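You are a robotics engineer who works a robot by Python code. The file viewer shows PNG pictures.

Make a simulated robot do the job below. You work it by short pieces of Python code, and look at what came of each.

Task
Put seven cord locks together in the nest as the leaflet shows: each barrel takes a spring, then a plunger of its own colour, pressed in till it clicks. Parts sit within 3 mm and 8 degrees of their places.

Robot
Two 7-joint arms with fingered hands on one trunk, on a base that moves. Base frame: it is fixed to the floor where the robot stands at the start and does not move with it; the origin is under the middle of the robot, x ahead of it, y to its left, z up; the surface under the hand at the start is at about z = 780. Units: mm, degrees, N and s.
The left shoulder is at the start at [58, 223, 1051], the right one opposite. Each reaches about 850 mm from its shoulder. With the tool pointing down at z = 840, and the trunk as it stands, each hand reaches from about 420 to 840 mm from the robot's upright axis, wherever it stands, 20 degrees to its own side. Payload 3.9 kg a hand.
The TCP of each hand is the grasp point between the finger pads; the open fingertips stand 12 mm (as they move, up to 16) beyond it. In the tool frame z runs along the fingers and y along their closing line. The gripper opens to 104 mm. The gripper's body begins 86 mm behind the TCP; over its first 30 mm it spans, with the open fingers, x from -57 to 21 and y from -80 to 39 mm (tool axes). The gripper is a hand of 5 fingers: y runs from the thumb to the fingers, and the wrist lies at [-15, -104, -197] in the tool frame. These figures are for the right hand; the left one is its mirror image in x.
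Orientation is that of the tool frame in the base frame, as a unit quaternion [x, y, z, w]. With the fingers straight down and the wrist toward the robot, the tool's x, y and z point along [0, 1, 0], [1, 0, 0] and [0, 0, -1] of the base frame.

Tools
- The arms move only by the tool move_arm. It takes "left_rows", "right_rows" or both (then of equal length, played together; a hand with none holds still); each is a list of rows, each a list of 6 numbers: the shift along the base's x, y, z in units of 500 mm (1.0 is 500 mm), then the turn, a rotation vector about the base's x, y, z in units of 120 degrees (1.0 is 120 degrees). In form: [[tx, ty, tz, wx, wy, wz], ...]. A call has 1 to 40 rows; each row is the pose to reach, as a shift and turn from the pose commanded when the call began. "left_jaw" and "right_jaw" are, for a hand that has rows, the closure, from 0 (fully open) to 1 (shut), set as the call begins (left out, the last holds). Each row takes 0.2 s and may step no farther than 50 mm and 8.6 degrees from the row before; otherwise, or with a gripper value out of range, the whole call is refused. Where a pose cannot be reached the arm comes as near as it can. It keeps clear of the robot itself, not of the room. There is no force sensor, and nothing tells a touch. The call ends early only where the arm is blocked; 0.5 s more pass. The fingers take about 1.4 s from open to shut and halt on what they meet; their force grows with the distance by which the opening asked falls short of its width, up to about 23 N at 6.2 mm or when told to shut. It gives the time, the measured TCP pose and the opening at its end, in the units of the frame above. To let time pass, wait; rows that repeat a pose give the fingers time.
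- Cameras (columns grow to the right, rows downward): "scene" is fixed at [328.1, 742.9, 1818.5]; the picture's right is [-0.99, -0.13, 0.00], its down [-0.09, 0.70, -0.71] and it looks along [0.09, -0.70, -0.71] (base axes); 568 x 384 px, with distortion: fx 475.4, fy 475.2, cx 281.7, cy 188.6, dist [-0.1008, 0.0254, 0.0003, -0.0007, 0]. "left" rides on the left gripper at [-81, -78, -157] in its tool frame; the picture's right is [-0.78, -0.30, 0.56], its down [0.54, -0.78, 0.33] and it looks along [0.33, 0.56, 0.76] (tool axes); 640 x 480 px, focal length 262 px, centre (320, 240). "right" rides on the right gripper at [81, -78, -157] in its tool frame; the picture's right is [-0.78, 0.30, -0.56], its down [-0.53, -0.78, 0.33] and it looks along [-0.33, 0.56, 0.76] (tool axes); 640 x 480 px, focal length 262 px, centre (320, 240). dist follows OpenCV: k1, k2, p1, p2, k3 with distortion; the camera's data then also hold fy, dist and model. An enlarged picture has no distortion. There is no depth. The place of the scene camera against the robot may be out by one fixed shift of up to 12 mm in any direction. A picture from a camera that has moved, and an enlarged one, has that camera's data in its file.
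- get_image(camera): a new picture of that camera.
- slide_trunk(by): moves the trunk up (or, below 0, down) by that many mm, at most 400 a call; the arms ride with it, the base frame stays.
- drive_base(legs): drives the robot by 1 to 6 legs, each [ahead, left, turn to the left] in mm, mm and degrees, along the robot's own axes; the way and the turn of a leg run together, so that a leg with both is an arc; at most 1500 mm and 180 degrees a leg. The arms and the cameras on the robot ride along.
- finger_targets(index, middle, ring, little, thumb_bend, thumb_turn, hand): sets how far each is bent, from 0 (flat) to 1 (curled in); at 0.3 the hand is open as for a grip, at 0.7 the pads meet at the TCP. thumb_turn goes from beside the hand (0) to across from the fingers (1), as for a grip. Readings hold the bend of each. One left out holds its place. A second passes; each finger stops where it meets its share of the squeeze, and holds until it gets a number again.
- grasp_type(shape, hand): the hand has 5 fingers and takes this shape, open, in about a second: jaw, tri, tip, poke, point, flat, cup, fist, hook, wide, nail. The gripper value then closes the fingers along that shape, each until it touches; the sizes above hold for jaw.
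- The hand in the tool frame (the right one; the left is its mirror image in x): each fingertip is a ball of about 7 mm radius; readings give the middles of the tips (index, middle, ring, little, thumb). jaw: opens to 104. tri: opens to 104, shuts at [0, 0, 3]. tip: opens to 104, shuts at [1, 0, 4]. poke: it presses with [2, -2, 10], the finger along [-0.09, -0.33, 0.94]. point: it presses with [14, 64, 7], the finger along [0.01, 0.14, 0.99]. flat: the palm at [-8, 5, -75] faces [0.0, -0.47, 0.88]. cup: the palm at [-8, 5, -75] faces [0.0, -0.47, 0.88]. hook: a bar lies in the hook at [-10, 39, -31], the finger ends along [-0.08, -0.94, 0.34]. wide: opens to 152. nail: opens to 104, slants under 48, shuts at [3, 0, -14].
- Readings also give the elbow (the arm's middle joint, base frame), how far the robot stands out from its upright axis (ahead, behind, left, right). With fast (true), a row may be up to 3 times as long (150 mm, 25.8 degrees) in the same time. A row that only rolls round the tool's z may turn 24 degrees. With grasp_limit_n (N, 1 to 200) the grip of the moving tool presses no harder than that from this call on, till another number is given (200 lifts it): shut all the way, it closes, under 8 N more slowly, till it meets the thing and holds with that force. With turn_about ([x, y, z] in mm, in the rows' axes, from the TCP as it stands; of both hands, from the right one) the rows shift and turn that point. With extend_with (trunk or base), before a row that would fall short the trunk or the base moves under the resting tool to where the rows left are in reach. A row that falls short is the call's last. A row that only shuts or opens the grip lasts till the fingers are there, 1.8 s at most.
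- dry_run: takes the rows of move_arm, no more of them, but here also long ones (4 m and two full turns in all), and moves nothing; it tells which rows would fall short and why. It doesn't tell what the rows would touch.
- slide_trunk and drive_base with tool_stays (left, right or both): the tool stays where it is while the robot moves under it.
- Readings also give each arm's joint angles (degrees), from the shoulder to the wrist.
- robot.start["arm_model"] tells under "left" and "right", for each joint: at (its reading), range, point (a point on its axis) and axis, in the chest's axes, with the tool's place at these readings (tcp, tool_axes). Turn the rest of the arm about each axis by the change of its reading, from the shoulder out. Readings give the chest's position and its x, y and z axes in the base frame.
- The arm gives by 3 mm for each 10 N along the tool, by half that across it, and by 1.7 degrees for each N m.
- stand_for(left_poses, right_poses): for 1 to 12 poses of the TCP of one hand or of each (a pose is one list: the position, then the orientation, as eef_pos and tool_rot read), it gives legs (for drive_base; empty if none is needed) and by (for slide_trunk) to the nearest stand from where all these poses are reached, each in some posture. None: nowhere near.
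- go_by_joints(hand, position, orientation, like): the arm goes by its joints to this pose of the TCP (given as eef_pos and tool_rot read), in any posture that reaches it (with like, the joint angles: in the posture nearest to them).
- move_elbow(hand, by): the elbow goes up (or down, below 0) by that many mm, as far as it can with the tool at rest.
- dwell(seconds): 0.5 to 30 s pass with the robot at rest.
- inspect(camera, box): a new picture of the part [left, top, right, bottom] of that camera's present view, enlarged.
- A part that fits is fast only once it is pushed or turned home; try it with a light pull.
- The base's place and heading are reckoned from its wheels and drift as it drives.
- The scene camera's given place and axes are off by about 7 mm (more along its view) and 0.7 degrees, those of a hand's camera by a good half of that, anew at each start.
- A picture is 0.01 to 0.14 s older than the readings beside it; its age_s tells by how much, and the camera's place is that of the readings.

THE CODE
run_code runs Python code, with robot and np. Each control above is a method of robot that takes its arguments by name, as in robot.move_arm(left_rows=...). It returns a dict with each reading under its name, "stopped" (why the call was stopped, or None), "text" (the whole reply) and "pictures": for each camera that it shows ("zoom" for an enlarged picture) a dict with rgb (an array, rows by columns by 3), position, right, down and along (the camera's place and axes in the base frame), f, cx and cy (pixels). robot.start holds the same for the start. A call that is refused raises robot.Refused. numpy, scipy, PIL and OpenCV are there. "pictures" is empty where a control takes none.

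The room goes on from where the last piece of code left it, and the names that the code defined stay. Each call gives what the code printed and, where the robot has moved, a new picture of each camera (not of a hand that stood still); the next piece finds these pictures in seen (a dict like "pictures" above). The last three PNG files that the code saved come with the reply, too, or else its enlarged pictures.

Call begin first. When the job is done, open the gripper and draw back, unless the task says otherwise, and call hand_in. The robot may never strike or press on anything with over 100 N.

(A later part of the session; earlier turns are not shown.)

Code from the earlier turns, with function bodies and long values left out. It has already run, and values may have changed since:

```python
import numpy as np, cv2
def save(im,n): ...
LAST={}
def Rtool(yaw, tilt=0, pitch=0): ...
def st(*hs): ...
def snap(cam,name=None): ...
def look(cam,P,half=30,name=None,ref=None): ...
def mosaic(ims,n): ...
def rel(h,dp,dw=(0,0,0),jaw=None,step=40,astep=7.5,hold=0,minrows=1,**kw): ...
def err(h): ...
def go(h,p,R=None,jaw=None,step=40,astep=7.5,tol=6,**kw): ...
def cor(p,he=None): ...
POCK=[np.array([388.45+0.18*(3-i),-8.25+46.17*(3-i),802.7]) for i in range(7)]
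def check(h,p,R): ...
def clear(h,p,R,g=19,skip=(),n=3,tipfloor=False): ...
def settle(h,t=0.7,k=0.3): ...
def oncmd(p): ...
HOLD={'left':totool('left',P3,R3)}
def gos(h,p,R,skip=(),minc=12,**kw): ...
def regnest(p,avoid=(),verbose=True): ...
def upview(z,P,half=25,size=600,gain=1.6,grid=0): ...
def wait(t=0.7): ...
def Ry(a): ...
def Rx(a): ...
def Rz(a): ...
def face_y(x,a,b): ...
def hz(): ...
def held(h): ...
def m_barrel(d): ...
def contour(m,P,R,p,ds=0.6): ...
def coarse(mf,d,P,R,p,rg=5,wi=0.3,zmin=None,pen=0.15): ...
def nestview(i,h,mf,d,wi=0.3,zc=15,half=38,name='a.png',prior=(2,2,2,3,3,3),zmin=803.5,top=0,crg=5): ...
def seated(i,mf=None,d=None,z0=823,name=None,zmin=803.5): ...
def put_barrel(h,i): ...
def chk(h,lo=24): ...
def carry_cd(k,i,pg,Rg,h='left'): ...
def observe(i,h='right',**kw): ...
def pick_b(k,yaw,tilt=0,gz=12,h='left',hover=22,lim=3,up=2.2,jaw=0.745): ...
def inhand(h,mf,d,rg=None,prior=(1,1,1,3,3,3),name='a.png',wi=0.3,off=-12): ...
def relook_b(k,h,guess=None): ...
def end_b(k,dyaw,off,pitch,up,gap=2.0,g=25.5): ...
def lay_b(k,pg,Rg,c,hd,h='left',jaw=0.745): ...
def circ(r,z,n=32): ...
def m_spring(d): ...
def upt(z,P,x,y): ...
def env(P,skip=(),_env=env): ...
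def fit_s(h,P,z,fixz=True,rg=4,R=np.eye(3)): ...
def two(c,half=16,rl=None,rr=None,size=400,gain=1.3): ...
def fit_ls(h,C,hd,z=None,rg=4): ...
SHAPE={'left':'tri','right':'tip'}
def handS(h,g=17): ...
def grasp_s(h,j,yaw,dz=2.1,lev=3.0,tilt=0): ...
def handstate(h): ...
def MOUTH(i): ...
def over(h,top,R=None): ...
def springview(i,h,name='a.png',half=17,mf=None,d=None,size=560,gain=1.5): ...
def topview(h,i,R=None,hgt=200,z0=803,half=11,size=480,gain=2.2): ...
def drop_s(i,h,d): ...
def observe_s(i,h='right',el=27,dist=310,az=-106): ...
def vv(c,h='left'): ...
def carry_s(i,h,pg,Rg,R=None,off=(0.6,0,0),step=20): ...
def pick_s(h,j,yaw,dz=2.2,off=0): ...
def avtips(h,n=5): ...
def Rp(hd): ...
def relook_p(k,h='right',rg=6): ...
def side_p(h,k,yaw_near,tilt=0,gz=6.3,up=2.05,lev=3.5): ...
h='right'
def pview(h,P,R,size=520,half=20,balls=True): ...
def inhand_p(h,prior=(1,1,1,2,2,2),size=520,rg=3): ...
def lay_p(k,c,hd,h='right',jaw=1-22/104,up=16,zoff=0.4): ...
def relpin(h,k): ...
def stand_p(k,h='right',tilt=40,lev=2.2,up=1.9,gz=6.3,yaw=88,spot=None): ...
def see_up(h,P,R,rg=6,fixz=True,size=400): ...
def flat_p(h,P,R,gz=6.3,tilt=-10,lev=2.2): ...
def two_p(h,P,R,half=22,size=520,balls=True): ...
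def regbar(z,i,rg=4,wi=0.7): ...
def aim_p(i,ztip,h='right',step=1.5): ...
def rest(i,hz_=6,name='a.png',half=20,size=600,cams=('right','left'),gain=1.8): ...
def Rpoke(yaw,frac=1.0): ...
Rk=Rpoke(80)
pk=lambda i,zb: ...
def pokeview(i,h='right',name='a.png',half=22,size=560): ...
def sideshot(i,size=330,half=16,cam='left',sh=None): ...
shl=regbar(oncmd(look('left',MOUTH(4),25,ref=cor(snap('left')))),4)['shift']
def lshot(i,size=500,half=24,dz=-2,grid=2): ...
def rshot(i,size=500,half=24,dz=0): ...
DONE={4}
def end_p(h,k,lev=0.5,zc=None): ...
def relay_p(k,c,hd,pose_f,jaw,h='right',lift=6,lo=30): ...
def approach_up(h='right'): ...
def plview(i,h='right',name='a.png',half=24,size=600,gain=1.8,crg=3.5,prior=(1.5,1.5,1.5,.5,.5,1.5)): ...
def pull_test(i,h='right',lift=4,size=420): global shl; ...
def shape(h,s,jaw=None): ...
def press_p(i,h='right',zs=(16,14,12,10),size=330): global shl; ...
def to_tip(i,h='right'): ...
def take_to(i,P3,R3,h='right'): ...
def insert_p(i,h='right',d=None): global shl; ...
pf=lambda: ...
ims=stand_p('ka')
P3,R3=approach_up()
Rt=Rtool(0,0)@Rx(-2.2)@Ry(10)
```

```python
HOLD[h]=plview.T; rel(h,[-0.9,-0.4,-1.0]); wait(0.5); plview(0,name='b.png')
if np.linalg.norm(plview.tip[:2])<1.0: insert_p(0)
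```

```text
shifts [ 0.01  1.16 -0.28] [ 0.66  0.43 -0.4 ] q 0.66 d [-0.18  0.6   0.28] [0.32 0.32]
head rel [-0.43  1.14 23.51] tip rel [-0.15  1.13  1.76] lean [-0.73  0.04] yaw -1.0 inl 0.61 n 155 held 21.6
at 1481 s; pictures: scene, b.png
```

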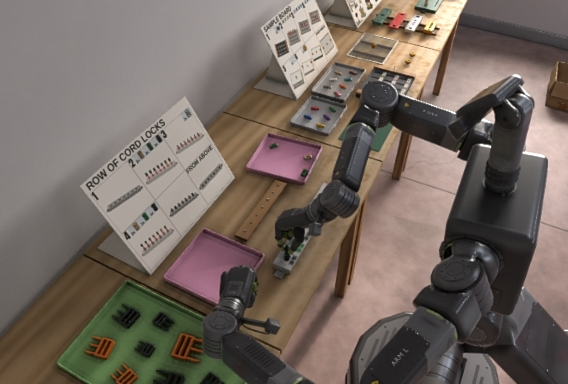

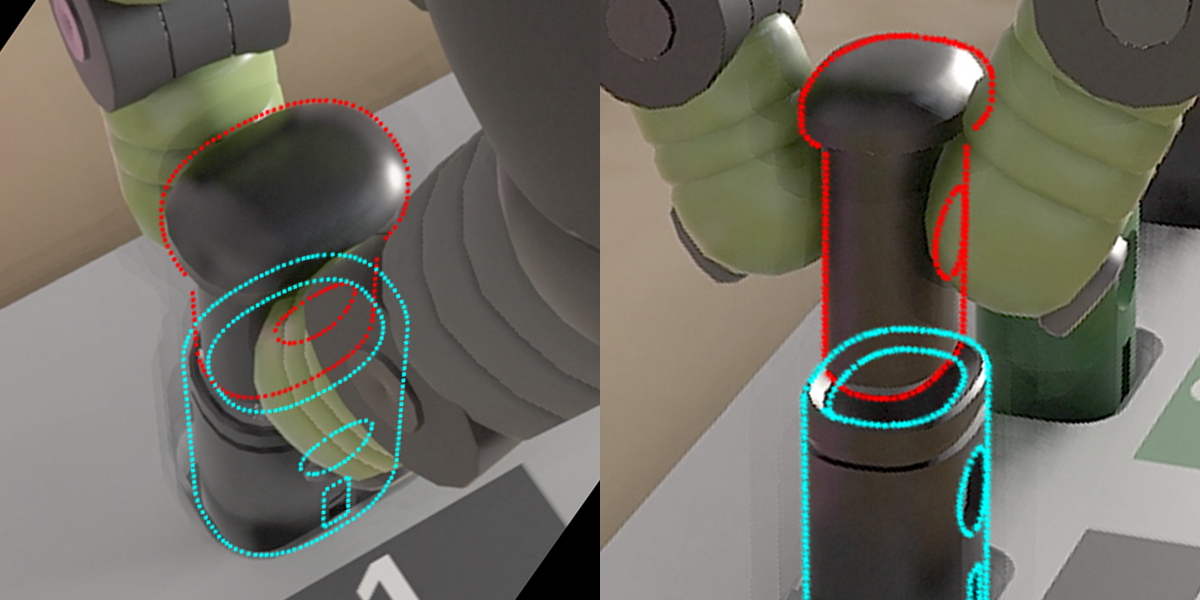

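```python
insert_p(0,d=[0.0,-0.75])
```

```text
shifts [-0.64  1.05 -0.  ] [0.94 0.32 0.  ] q 0.74 d [0.09 0.91 0.93] [0.57 0.57]
head rel [-0.82  0.59 14.68] tip rel [-0.56  0.58 -7.07] lean [-0.68  0.02] yaw -0.7 inl 0.64 n 98 held 21.6
width 18.1 [  0.   18.7   4.9   0.6 -19.    3.8] [ 0.64 -0.21  0.79] [ 0.32 -0.21 -0.09]
at 1492 s; pictures: scene, right, a.png
```

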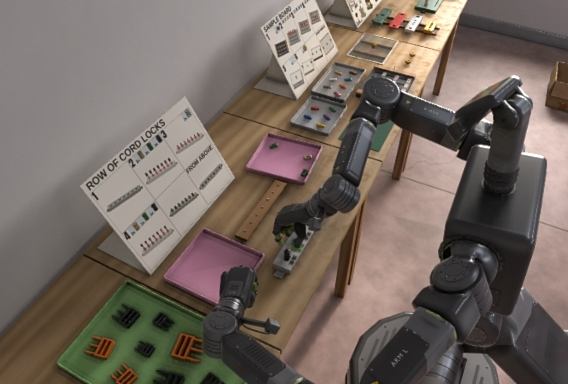

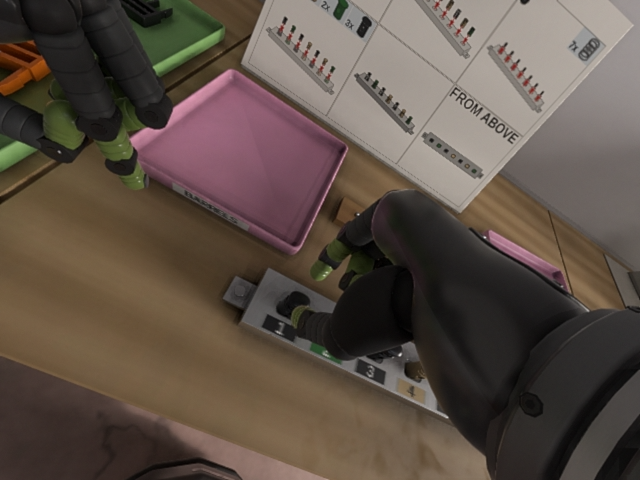

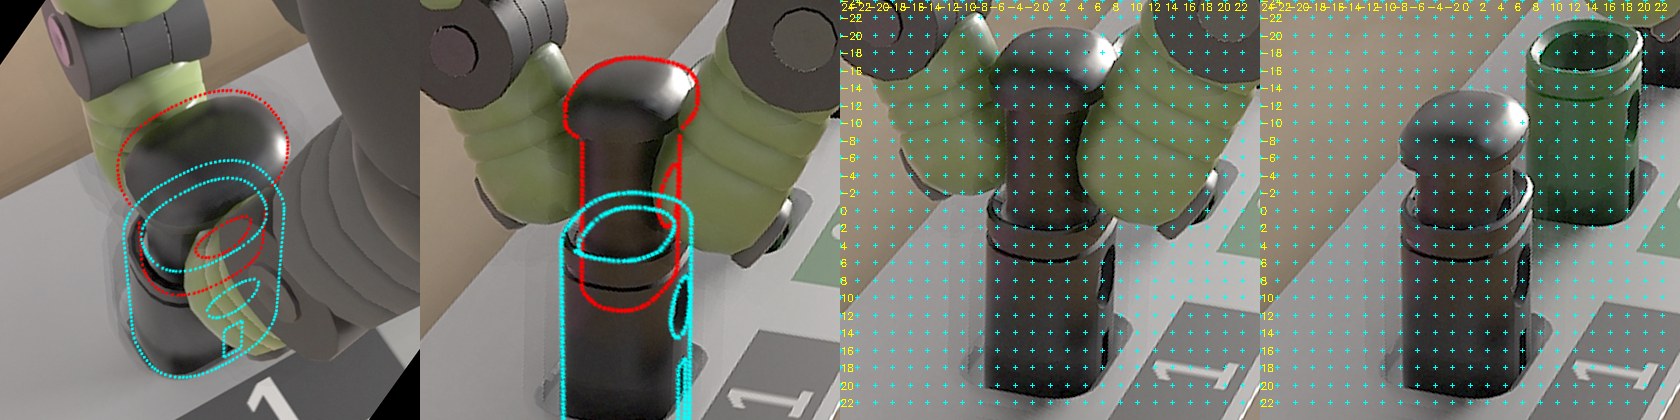

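```python
ims=press_p(0,zs=(15,12,10,9)); save(mosaic(ims,4),'b.png')
to_tip(0); save(mosaic(pull_test(0,size=520),3),'a.png')
```

```text
reg right [-2.29 -0.3   2.26] n 151 inl 0.96
15 [0.01 0.81 2.37] [1.7, 0.2, 3.3]
12 [-0.03  0.05  6.27] [1.7, 0.2, 3.3]
10 [1.41 2.26 7.47] [1.7, 0.2, 3.3]
9 [1.04 1.81 8.47] [1.7, 0.2, 3.3]
width 26.4 [  0.3  17.8   4.3   0.6 -19.4   2.9] [ 1.58  0.44 -0.  ] [ 0.   -0.06  0.09]
width 11.5 [  1.7  11.5   3.9   0.  -15.5   3.1] [-0.43  0.65 -0.74] [-0.12  0.25  0.08]
held 27.0
width 23.7 [  0.5  18.9   3.9   0.  -20.1   2.9] [0.21 0.02 0.86] [-0.12  0.25  0.08]
at 1528 s; pictures: scene, right, b.png, a.png
```

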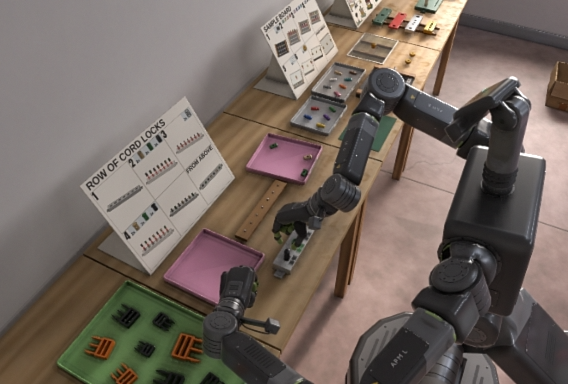

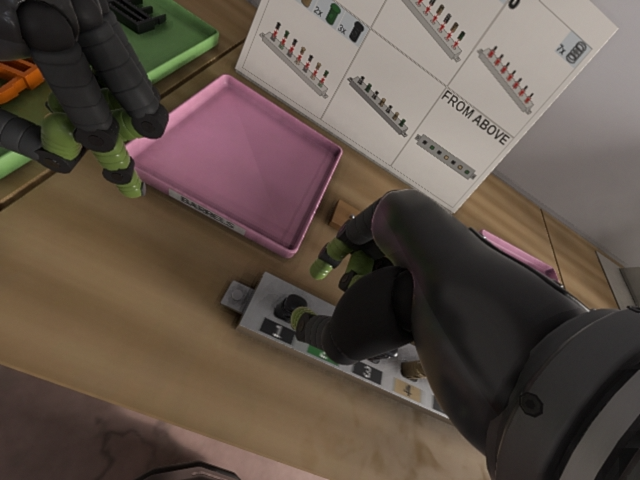

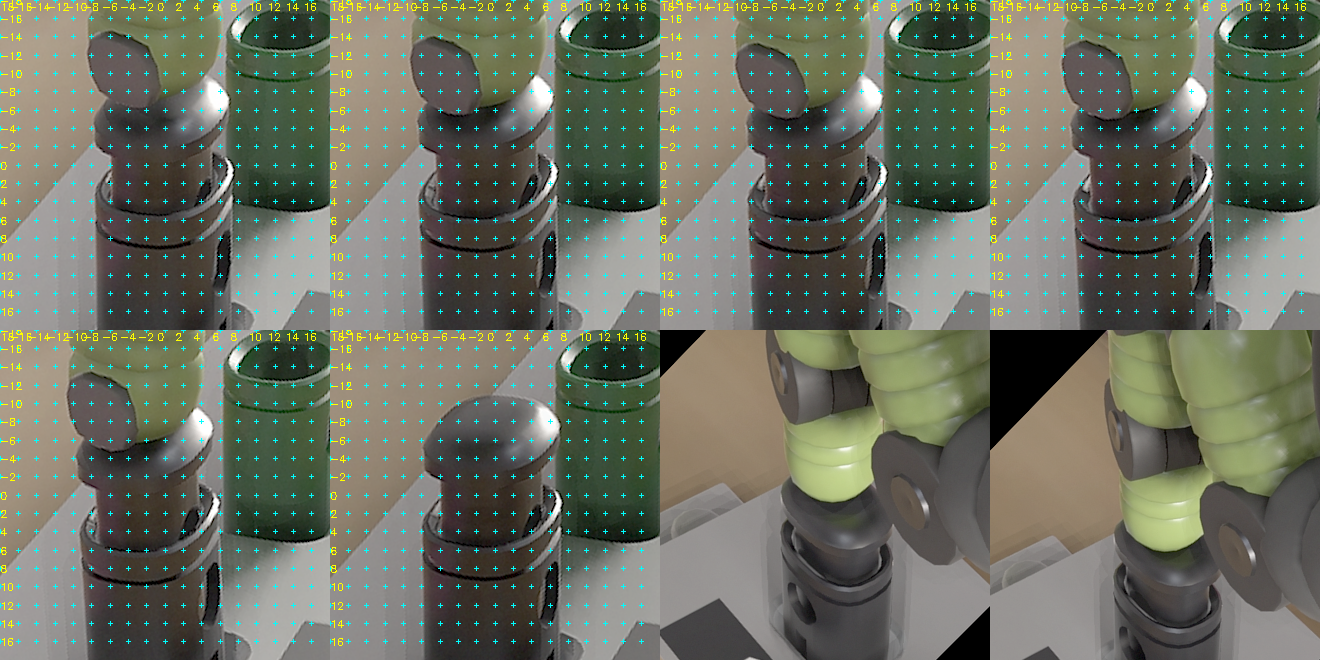

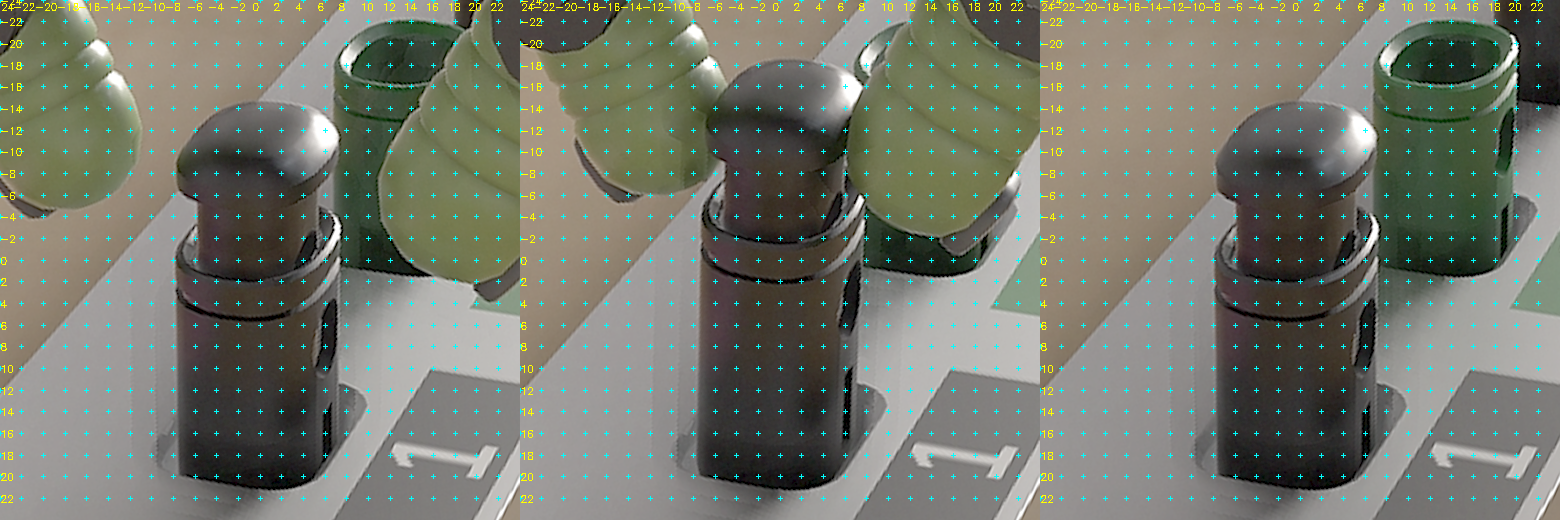

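```python
DONE.add(0)
def press_p(i,h='right',size=330):
    global shl
    if SHAPE[h]!='poke':
        gos(h,MOUTH(i)+[35,-15,62],Rtool(35,-5,-8),minc=5); shape(h,'poke')
    gos(h,pk(i,45),Rk,minc=8); go(h,pk(i,23),Rk,step=8); settle(h)
    zr=regnest(oncmd(look(h,POCK[i]+[-6,0,8],60,ref=cor(snap(h)))),[(i,835)]); sh=zr.get('shift',np.zeros(3))
    d=MOUTH(i)-zr['position']; d/=np.linalg.norm(d); s0=np.array([-0.5,-0.4,-0.5]); sh=sh-0.7*d*((sh-s0)@d); print('use',sh)
    if np.linalg.norm(sh)>3.5: raise RuntimeError('registration')
    p=lambda zb: pk(i,zb)-sh+[-0.2,0.6,0]
    shl=regbar(oncmd(look('left',MOUTH(i),25,ref=cor(snap('left')))),i)['shift']
    go(h,p(19),Rk,step=2); wait(0.5); ims=[lshot(i,size,18,2)]; c=MOUTH(i)+[0,0,10]; a=upview(oncmd(look(h,c,26,ref=cor(snap(h)))),c,24,size,gain=1.7)
    for zb in (15,12,10,9):
        go(h,p(zb),Rk,step=1.5,tol=12); wait(0.5); e=err(h)[0]; print(zb,e,LAST[h+'_fingertips'][0]); ims.append(lshot(i,size,18,2))
        if e[2]>6.2: break
    b=upview(oncmd(look(h,c,26,ref=cor(snap(h)))),c,24,size,gain=1.7)
    go(h,p(26),Rk,step=3,tol=12); go(h,p(45),Rk,step=10); wait(0.5); ims.append(lshot(i,size,18,2))
    return ims+[a,b]
k='ga'; pf=lambda: side_p(h,'ga',-36,0,gz=7,up=1.7,lev=2.6)
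pg,Rg=pf()
gos(h,[440,60,880],Rtool(0,-5)); gos(h,[490,-100,875],Rtool(0,0)); gos(h,[590,-255,850],Rtool(-25,0)); gos(h,pg+[0,0,40],Rg,jaw=1-22/104); go(h,pg+[0,0,22],Rg,step=10); settle(h)
im,q=relook_p(k); save(im,'a.png'); st()
```

```text
ga [ 634.3  -284.51  791.4 ] -126.1 moved [0.33 1.36 0.  ] low False inl 0.90 n 146
left [404.78 270.32 857.1 ] ypr [-70.89   9.81 -32.9 ] w 0.0 q [69.1, 73.1, -71.4, 89.3, 154.3, -57.0, -78.3] stop None
right [ 637.27 -280.14  818.3 ] ypr [-35.44  -0.11  -2.68] w 25.6 q [106.8, 24.8, -120.4, 59.4, 69.3, -59.1, 82.1] stop None
at 1534 s; pictures: scene, right, a.png
```

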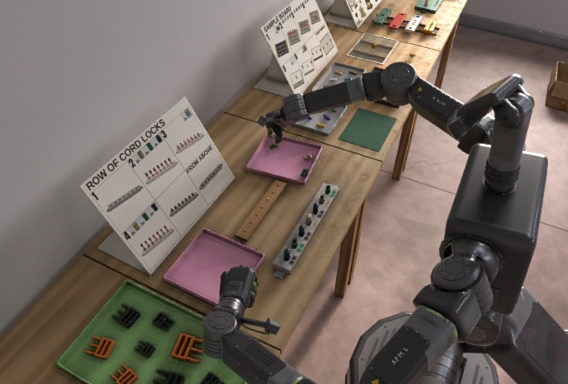

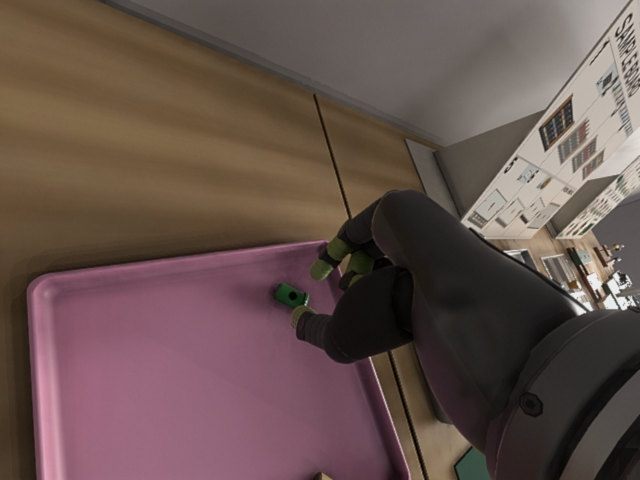

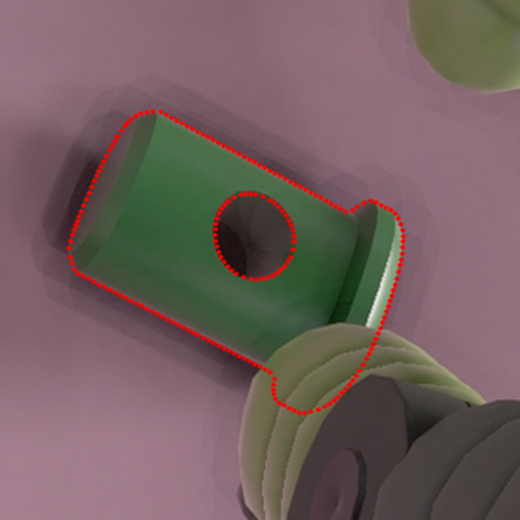

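```python
ims=relay_p('ga',[540,-220],192,pf,1-22/104,lo=22); save(mosaic(ims,4),'a.png'); st()
```

```text
ga [ 634.27 -284.51  791.4 ] -126.3 moved [-0.03  0.    0.  ] low False inl 0.90 n 145
[(12.3, 'idx', 'ptray'), (20.1, 'tips', 'ptray')]
end 25 [(31.8, 'idx', 'tb'), (33.1, 'thumb', 'ptray')]
width 5.4 [  1.5  10.3   5.    0.3 -15.1   3.8] [0.3  0.89 0.51] [0.01 0.11 0.32]
held 26.2
held 24.2
width 27.5 [  0.5  18.    3.8   0.  -22.7   3.1] [ 0.77 -1.29  0.81] [-0.23  0.23 -0.2 ]
ga [ 540.39 -218.07  791.4 ] -167.9 moved [ 0.39  1.93 -0.  ] low False inl 0.86 n 140
left [405.11 271.5  856.3 ] ypr [-70.77   9.85 -32.78] w 0.0 q [69.2, 73.1, -71.4, 89.5, 154.2, -57.0, -78.2] stop None
right [ 547.88 -218.55  817.2 ] ypr [-78.07   0.27  -2.89] w 22.5 q [107.3, 15.3, -118.5, 65.3, 76.7, -93.7, 126.7] stop None
at 1546 s; pictures: scene, right, a.png
```

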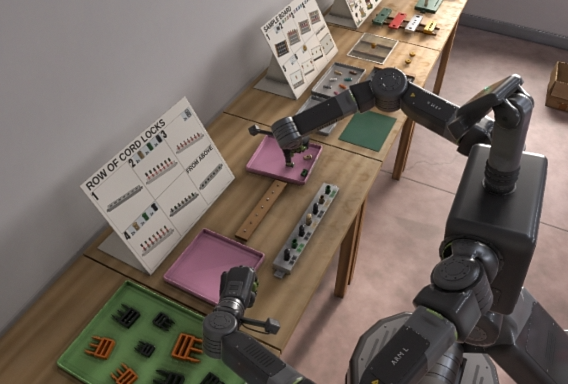

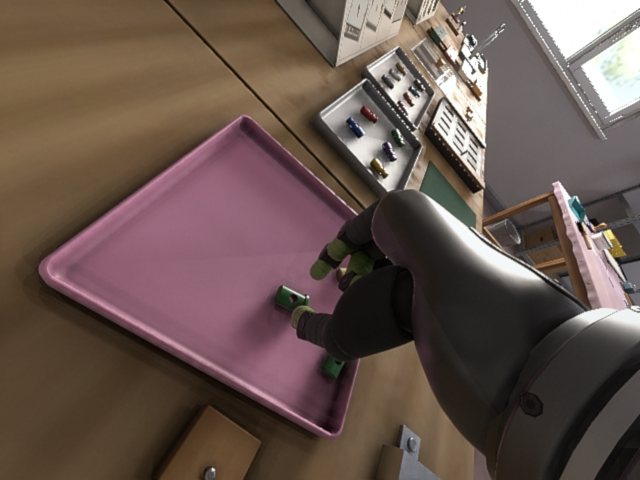

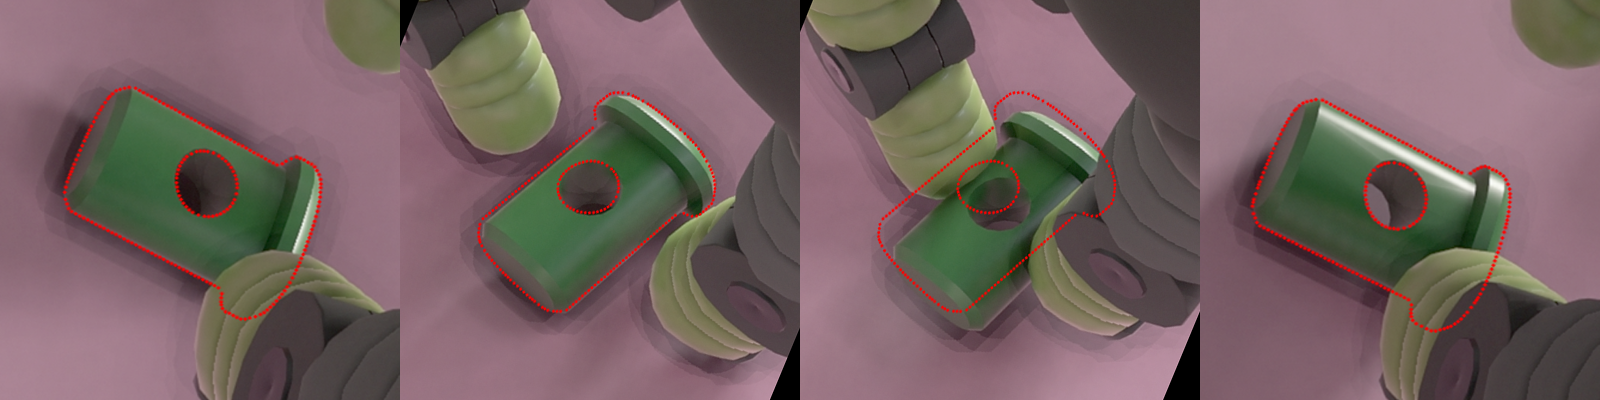

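```python
observe_s(1,'left',az=-110,el=27)
gos(h,[545,-220,835],Rtool(-20,0),jaw=1-30/104); gos(h,[542,-220,835],Rtool(55,15))
ims=stand_p('ga'); save(mosaic(ims,4),'a.png'); st()
```

```text
obs [405. 222. 861.] 48.7
ga [ 541.18 -219.17  790.92] -167.1 moved [ 0.8  -1.1  -0.48] low True inl 0.98 n 135
[(16.8, 'thumb', 'tb'), (19.0, 'idx', 'gb')]
52.3 [(17.2, 'tips', 'ptray')] 26.5 [(32.1, 'curl', 'ptray')] 15.4 [(14.8, 'curl', 'ptray')] [(10.8, 'curl', 'ptray')]
cmd z 794.67 pin in part [ 0.11  2.26 -6.33] inl 0.91 [-1.85 -0.33  1.03]
width 7.6 [  1.   12.    5.4  -1.  -13.1   3. ] [-1.76 -0.3   1.03] [ 0.07  0.08 -0.05]
held 24.9
inhand [ 6.04 -0.64  1.22] d [-0.01 -0.46  0.23] rot [ 0.58 -0.   -0.43] pin in part [-0.47  2.9  -5.91] inl 0.95 n 87 held 25.4
held 25.4
width 31.8 [  0.5  22.6   4.    0.  -22.4   3.4] [1.49 0.99 0.43] [-0.14 -0.11  0.09]
left [406.24 220.98 861.9 ] ypr [-71.03   9.89 -32.92] w 0.0 q [70.0, 70.9, -71.0, 96.2, 150.0, -49.6, -71.9] stop None
right [ 410.28 -249.98  834.  ] ypr [ 87.96 -44.89  -0.08] w 31.6 q [93.5, 30.5, -103.3, 38.9, 145.9, -108.5, -63.1] stop None
at 1572 s; pictures: scene, right, left, a.png
```

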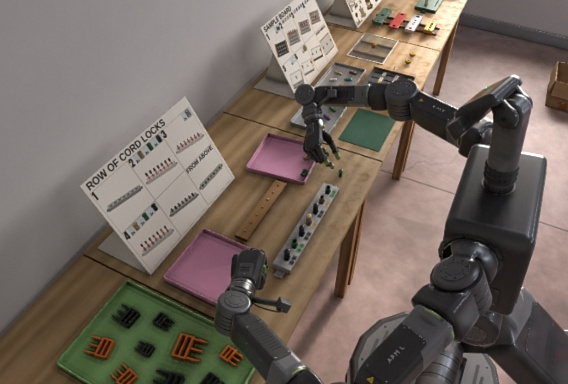

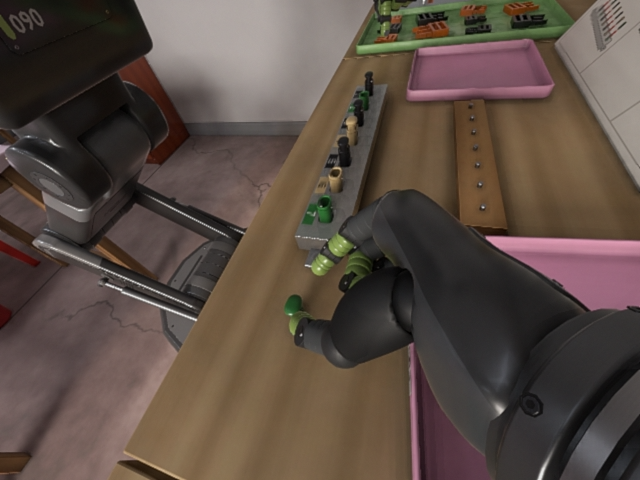

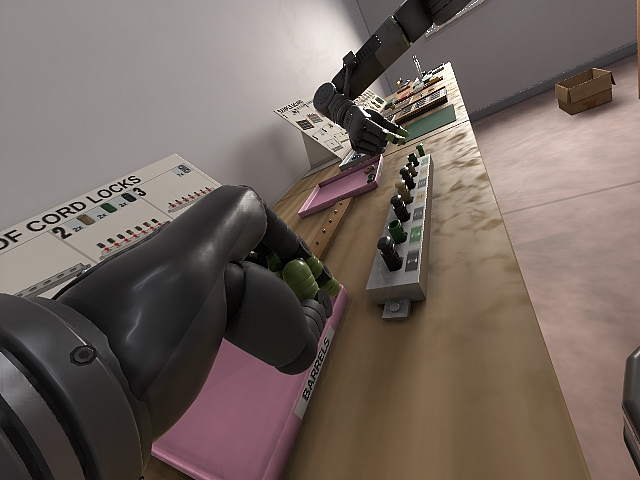

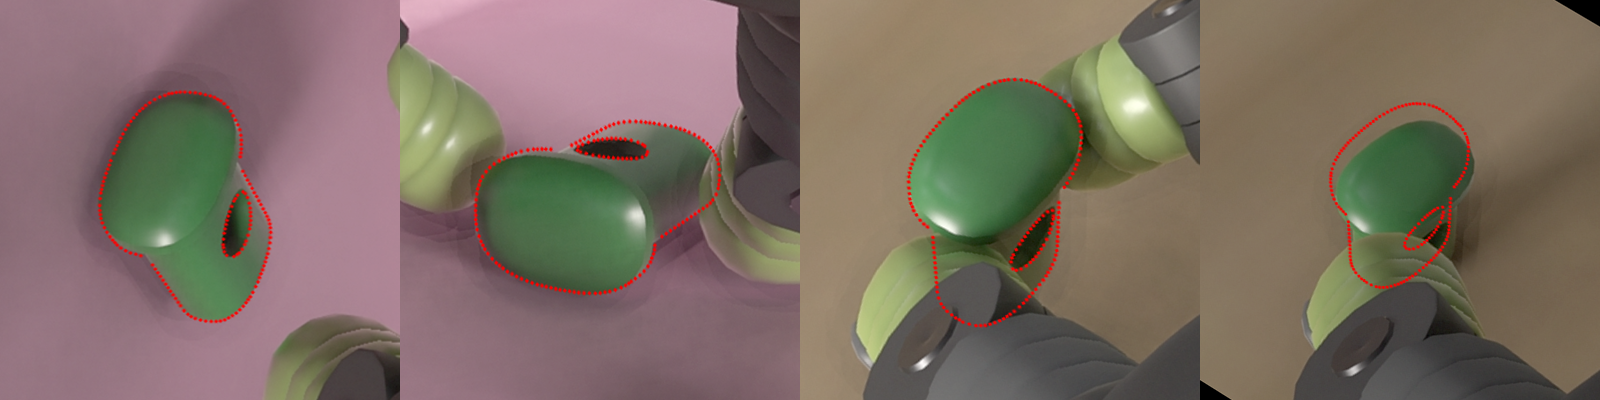

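```python
P3,R3=approach_up()
```

```text
up [ 385.96 -250.08  802.7 ] moved [-0.54  1.42 -0.  ] yaw 86.1 inl 0.95 n 95
up [ 385.49 -250.1   802.7 ] moved [-0.47 -0.02 -0.  ] yaw 83.9 inl 0.94 n 78
at 1581 s; pictures: scene, right, a.png
```

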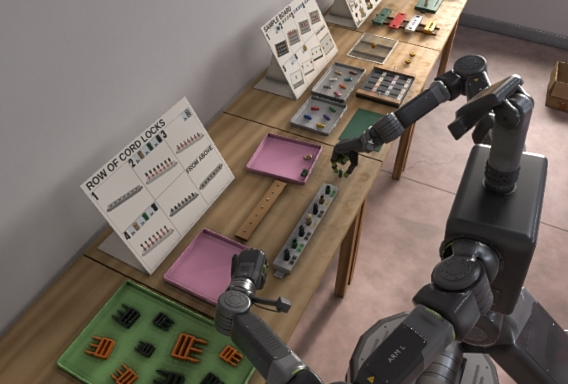

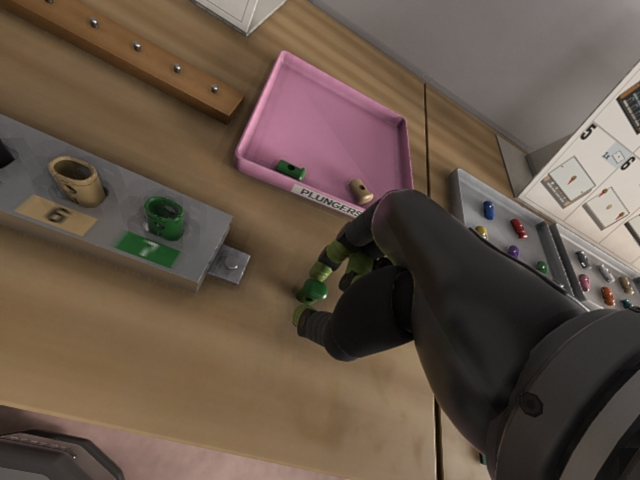

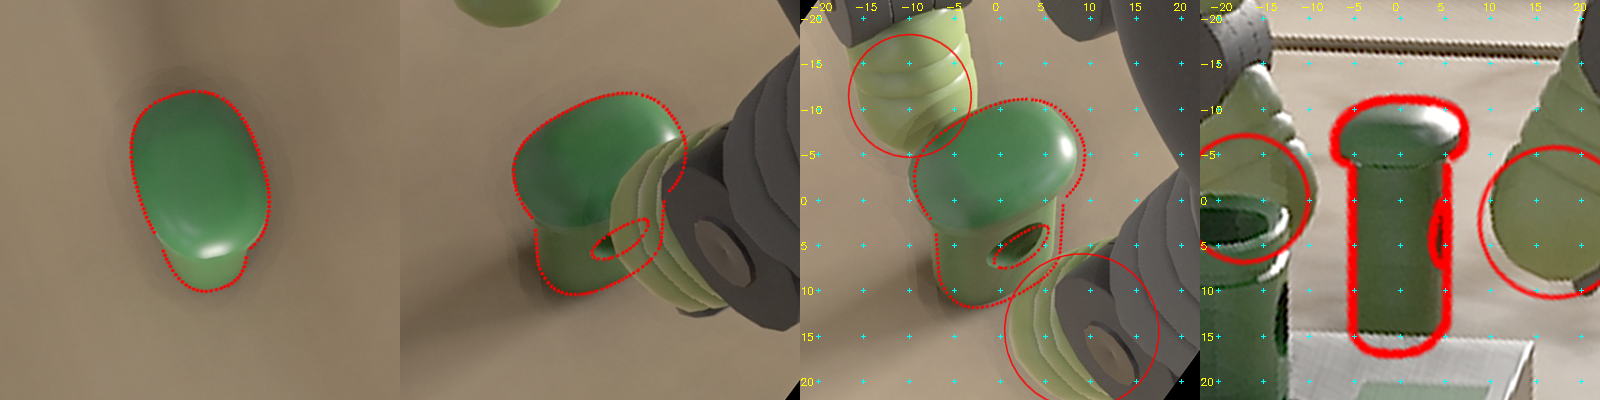

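```python
take_to(1,P3,R3); st()
```

```text
width 8.3 [  1.3   9.2   3.9   0.6 -11.3   3.2] [ 0.11 -0.68 -0.19] [0.1  0.05 0.15]
shifts [-0.2   0.79  0.11] [-0.1   0.01 -0.09] q 0.61 d [-0.93 -0.12  0.49] [0.12 0.12]
head rel [-1.74  0.88 26.82] tip rel [-1.38  0.99  5.08] lean [-0.96 -0.29] yaw -1.3 inl 0.52 n 151 held 20.5
shifts [ 0.03  1.22 -0.44] [-0.12 -0.05  0.02] q 0.65 d [-0.11  0.    0.16] [0.12 0.12]
head rel [ 0.12  0.43 23.35] tip rel [0.4  0.48 1.61] lean [-0.75 -0.12] yaw -0.7 inl 0.69 n 150 held 20.5
left [406.29 221.42 861.8 ] ypr [-70.74   9.73 -32.89] w 0.0 q [70.0, 70.7, -71.1, 96.1, 149.9, -49.5, -71.9] stop None
right [390.57  83.67 841.8 ] ypr [ 1.48 -9.63 -1.19] w 8.3 q [108.6, 9.1, -105.8, 107.8, 54.2, -72.5, 110.3] stop None
at 1593 s; pictures: scene, right, b.png, a.png
```

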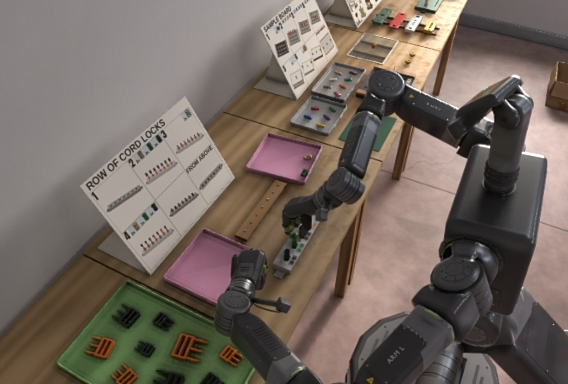

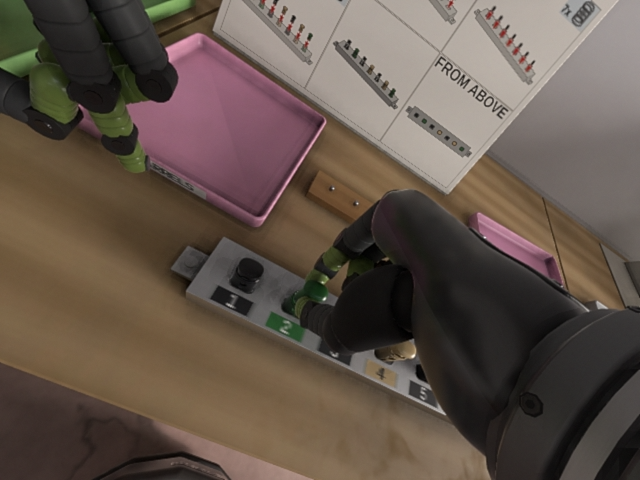

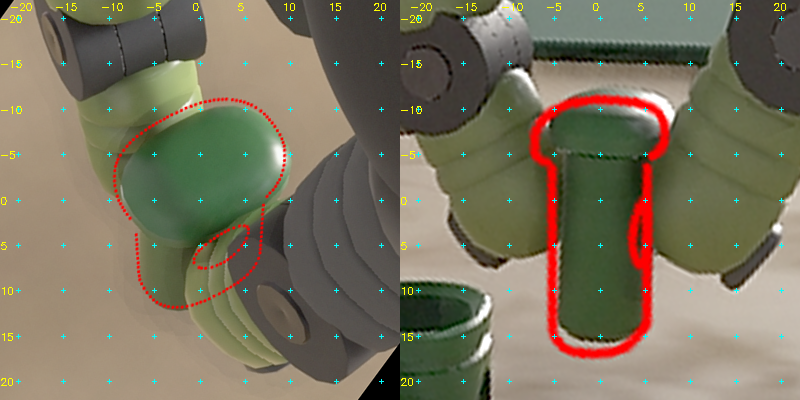

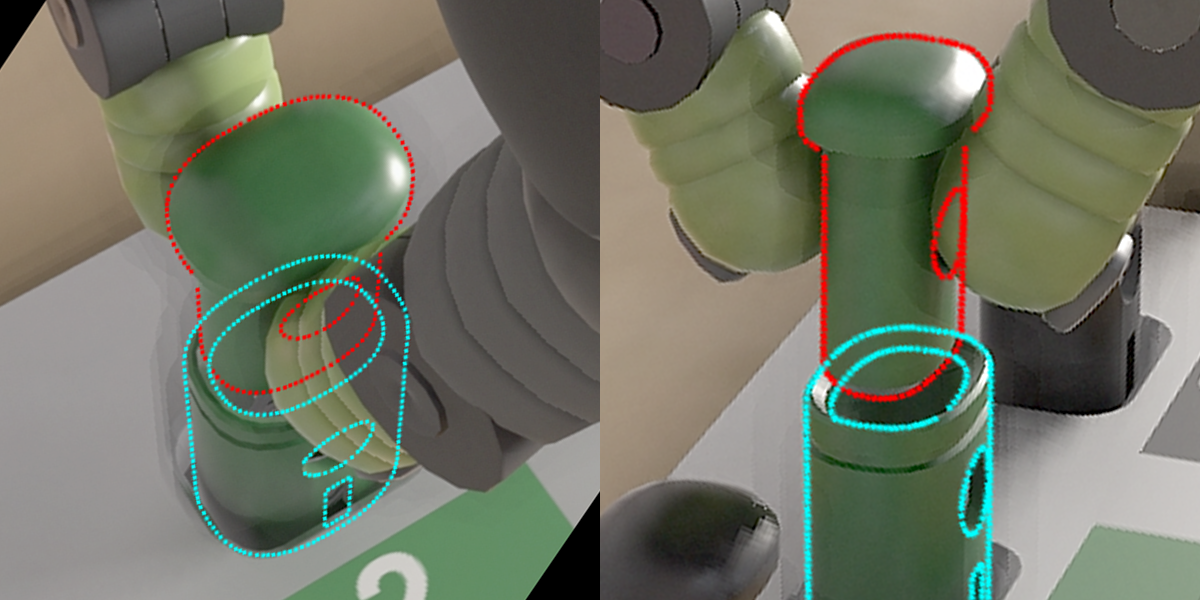

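```python
insert_p(1,d=[-0.35,-0.3])
```

```text
shifts [-0.64  0.28 -0.27] [0.21 0.07 0.  ] q 0.85 d [0.07 0.13 0.14] [0.24 0.24]
head rel [-0.73 -0.68 13.9 ] tip rel [-0.62 -0.65 -7.85] lean [-0.28 -0.08] yaw -0.8 inl 0.51 n 99 held 20.5
width 22.3 [ -0.1  18.1   4.5   0.4 -19.8   3.3] [-0.15 -0.44 -0.91] [-0.    0.24 -0.25]
at 1601 s; pictures: scene, right, a.png
```

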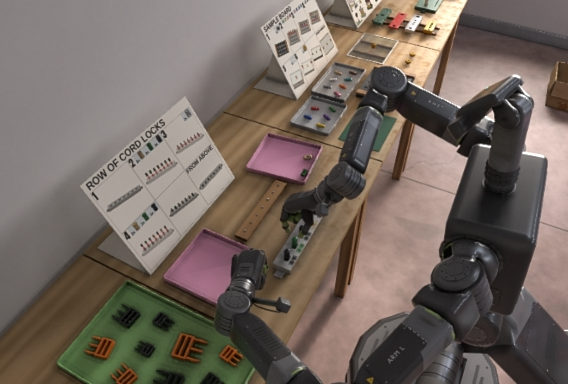

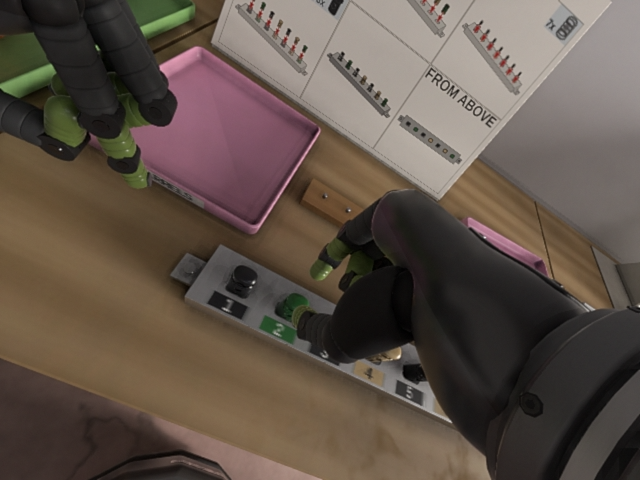

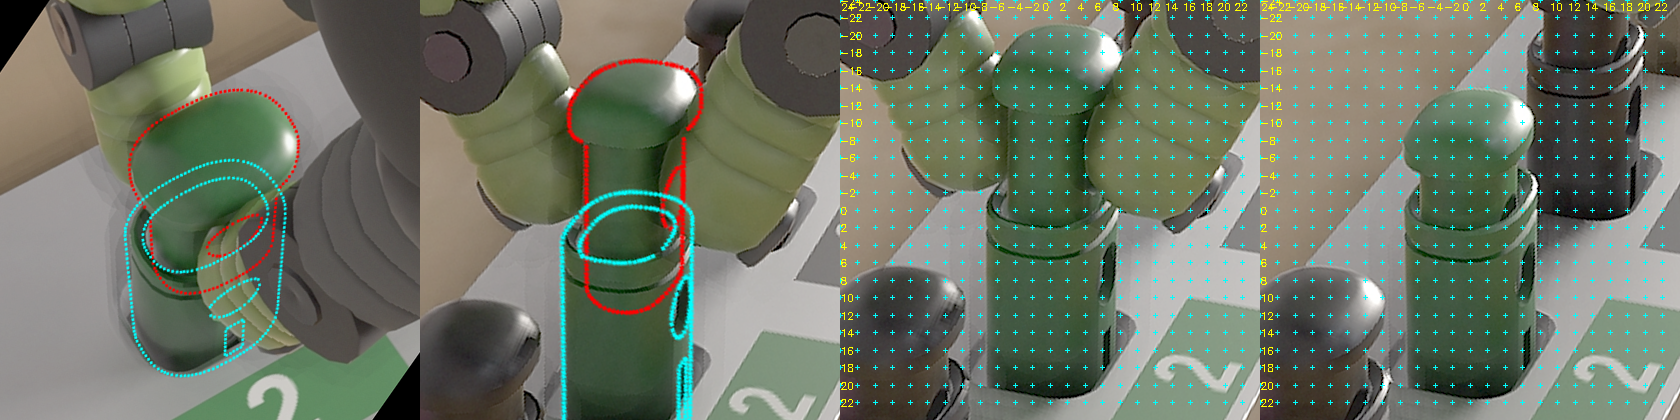

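```python
ims=press_p(1); save(mosaic(ims+[np.zeros_like(ims[0])]*(8-len(ims)),4),'b.png')
to_tip(1); save(mosaic(pull_test(1,size=520),3),'a.png')
```

```text
reg right [-2.08 -0.76  1.57] n 236 inl 0.91
use [-1.42  0.12  0.34]
15 [-1.68  0.93 -0.85] [2.5, -1.1, 3.0]
12 [0.6  0.78 3.45] [2.5, 1.2, 3.8]
10 [1.48 1.3  5.15] [2.0, 1.9, 3.4]
9 [1.54 1.43 6.15] [2.2, 1.2, 3.1]
width 23.9 [ -0.2  18.5   3.9  -0.1 -19.6   2.5] [-0.42  0.65  0.7 ] [-0.03 -0.17  0.08]
width 9.3 [  0.9  12.4   4.   -0.2 -12.8   3.2] [-0.1   0.69  1.41] [-0.13 -0.15 -0.11]
held 24.6
width 20.4 [ -0.3  19.1   5.2   0.3 -19.7   3.1] [-0.44  0.15  0.51] [-0.13 -0.15 -0.11]
at 1637 s; pictures: scene, right, b.png, a.png
```

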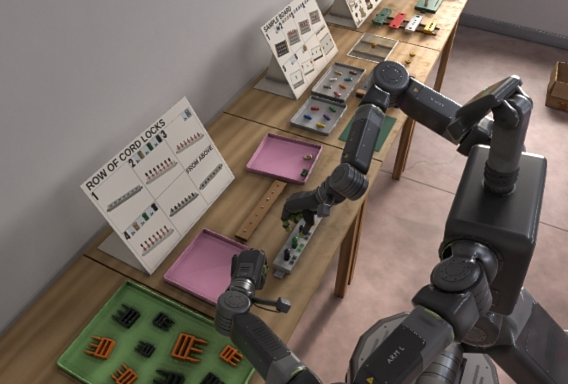

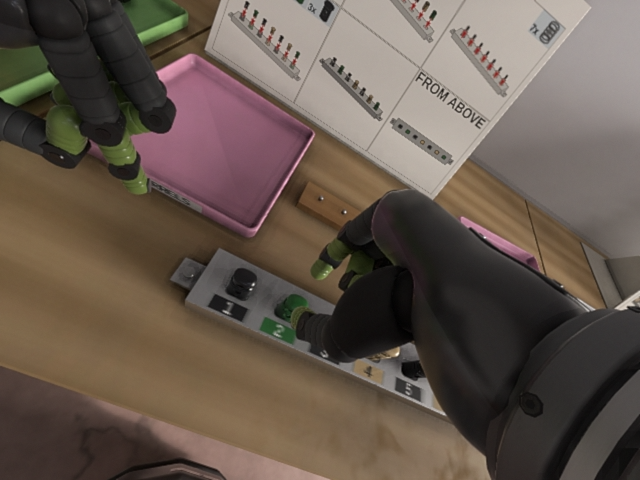

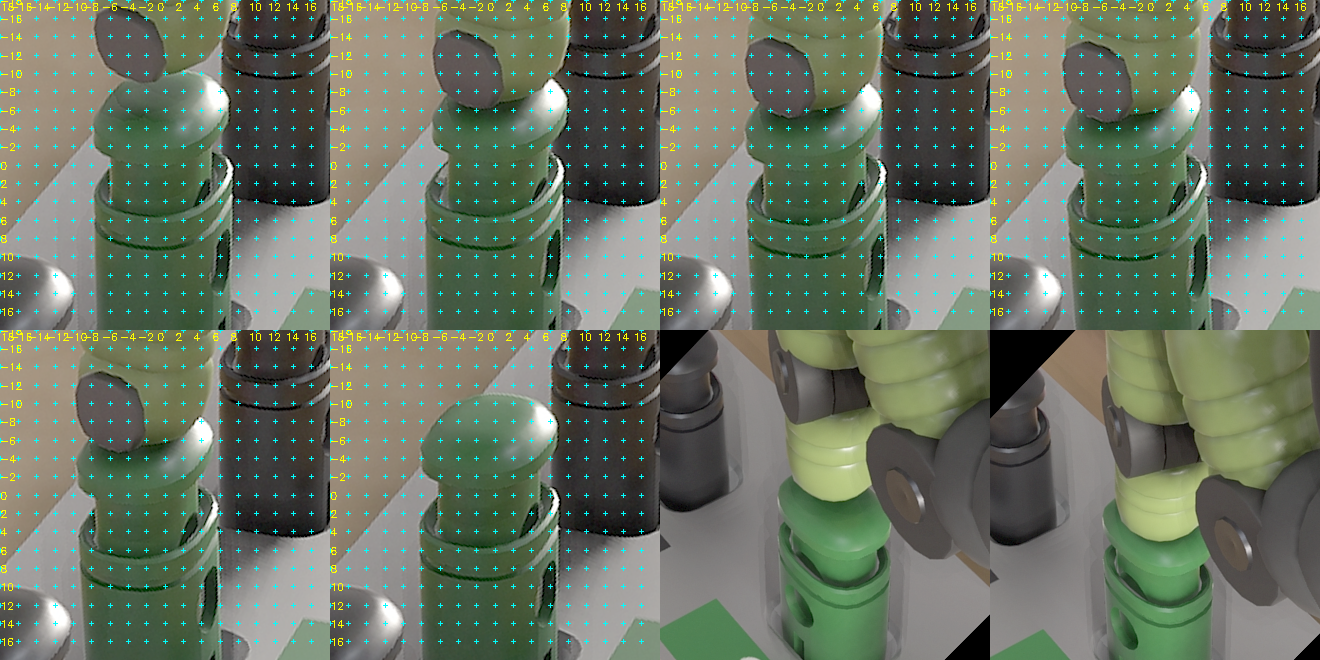

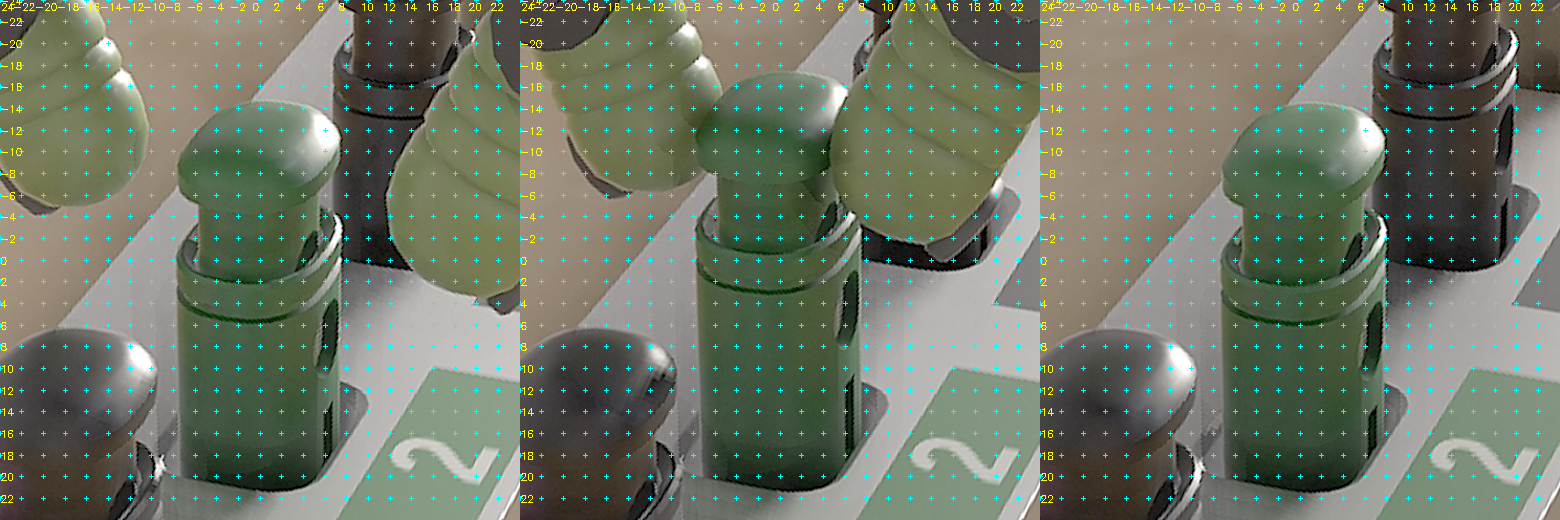

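```python
DONE.add(1)
k='tb'; pf=lambda: side_p(h,'tb',-47,0,gz=7,up=1.7,lev=2.6)
pg,Rg=pf()
gos(h,[440,20,880],Rtool(0,-5)); gos(h,[480,-150,875],Rtool(-10,0)); gos(h,pg+[0,0,45],Rg,jaw=1-22/104); go(h,pg+[0,0,22],Rg,step=10); settle(h)
im,q=relook_p(k); save(im,'a.png'); st(); print(clear(h,*pf(),19,[k],3))
```

```text
tb [ 506.45 -282.23  791.4 ] -137.0 moved [0.18 1.27 0.  ] low False inl 0.99 n 143
left [406.3  221.11 861.9 ] ypr [-70.92   9.92 -32.91] w 0.0 q [71.2, 71.2, -71.7, 96.6, 150.3, -49.5, -71.6] stop None
right [ 512.14 -279.69  818.6 ] ypr [-46.82   0.07  -2.56] w 19.4 q [115.4, 37.7, -122.6, 95.9, 61.4, -77.4, 111.1] stop None
[(5.4, 'thumb', 'ptray'), (6.0, 'tips', 'ptray'), (24.2, 'curl', 'ptray')]
at 1643 s; pictures: scene, right, a.png
```

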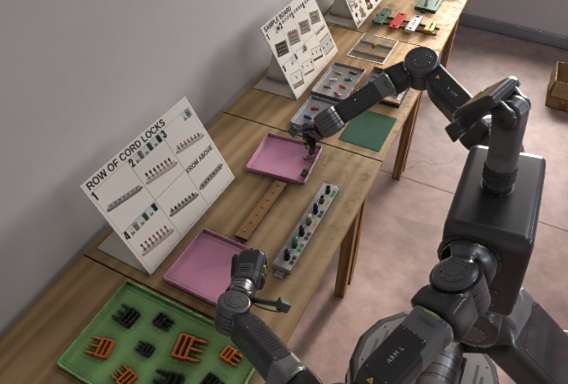

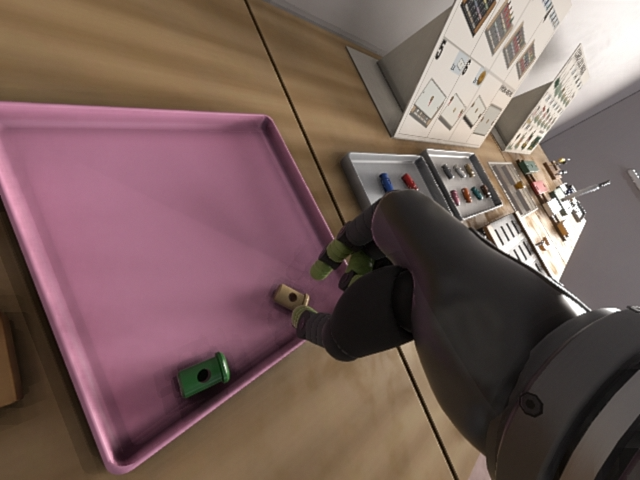

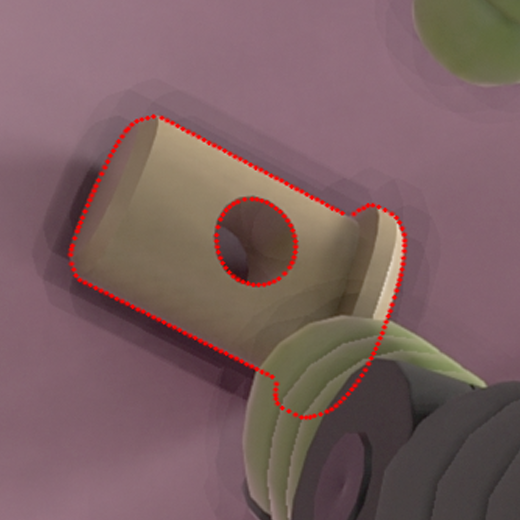

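```python
ims=relay_p('tb',[540,-222],192,pf,1-22/104,lo=22); save(mosaic(ims,4),'a.png'); st()
```

```text
tb [ 506.46 -282.23  791.4 ] -137.0 moved [0.01 0.   0.  ] low False inl 0.94 n 143
[(5.6, 'thumb', 'ptray'), (6.2, 'tips', 'ptray')]
end 25 [(33.2, 'tips', 'gb'), (33.4, 'thumb', 'gb')]
width 10.4 [  1.2   9.7   4.3   0.3 -16.2   3. ] [-0.64  0.73  0.21] [-0.02  0.08  0.3 ]
held 25.9
held 25.9
width 20.8 [ -0.5  14.8   4.5   0.3 -23.2   2.6] [-0.14  0.28  0.81] [-0.25 -0.12  0.16]
tb [ 539.85 -220.45  791.4 ] -168.1 moved [-0.15  1.55  0.  ] low False inl 0.95 n 138
left [406.32 221.33 861.9 ] ypr [-70.91   9.92 -32.8 ] w 0.0 q [71.0, 71.1, -71.8, 96.5, 150.3, -49.4, -71.8] stop None
right [ 545.67 -220.39  818.6 ] ypr [-77.73   0.06  -2.76] w 24.2 q [107.4, 16.6, -116.5, 67.0, 75.0, -94.9, 126.8] stop None
at 1654 s; pictures: scene, right, a.png
```

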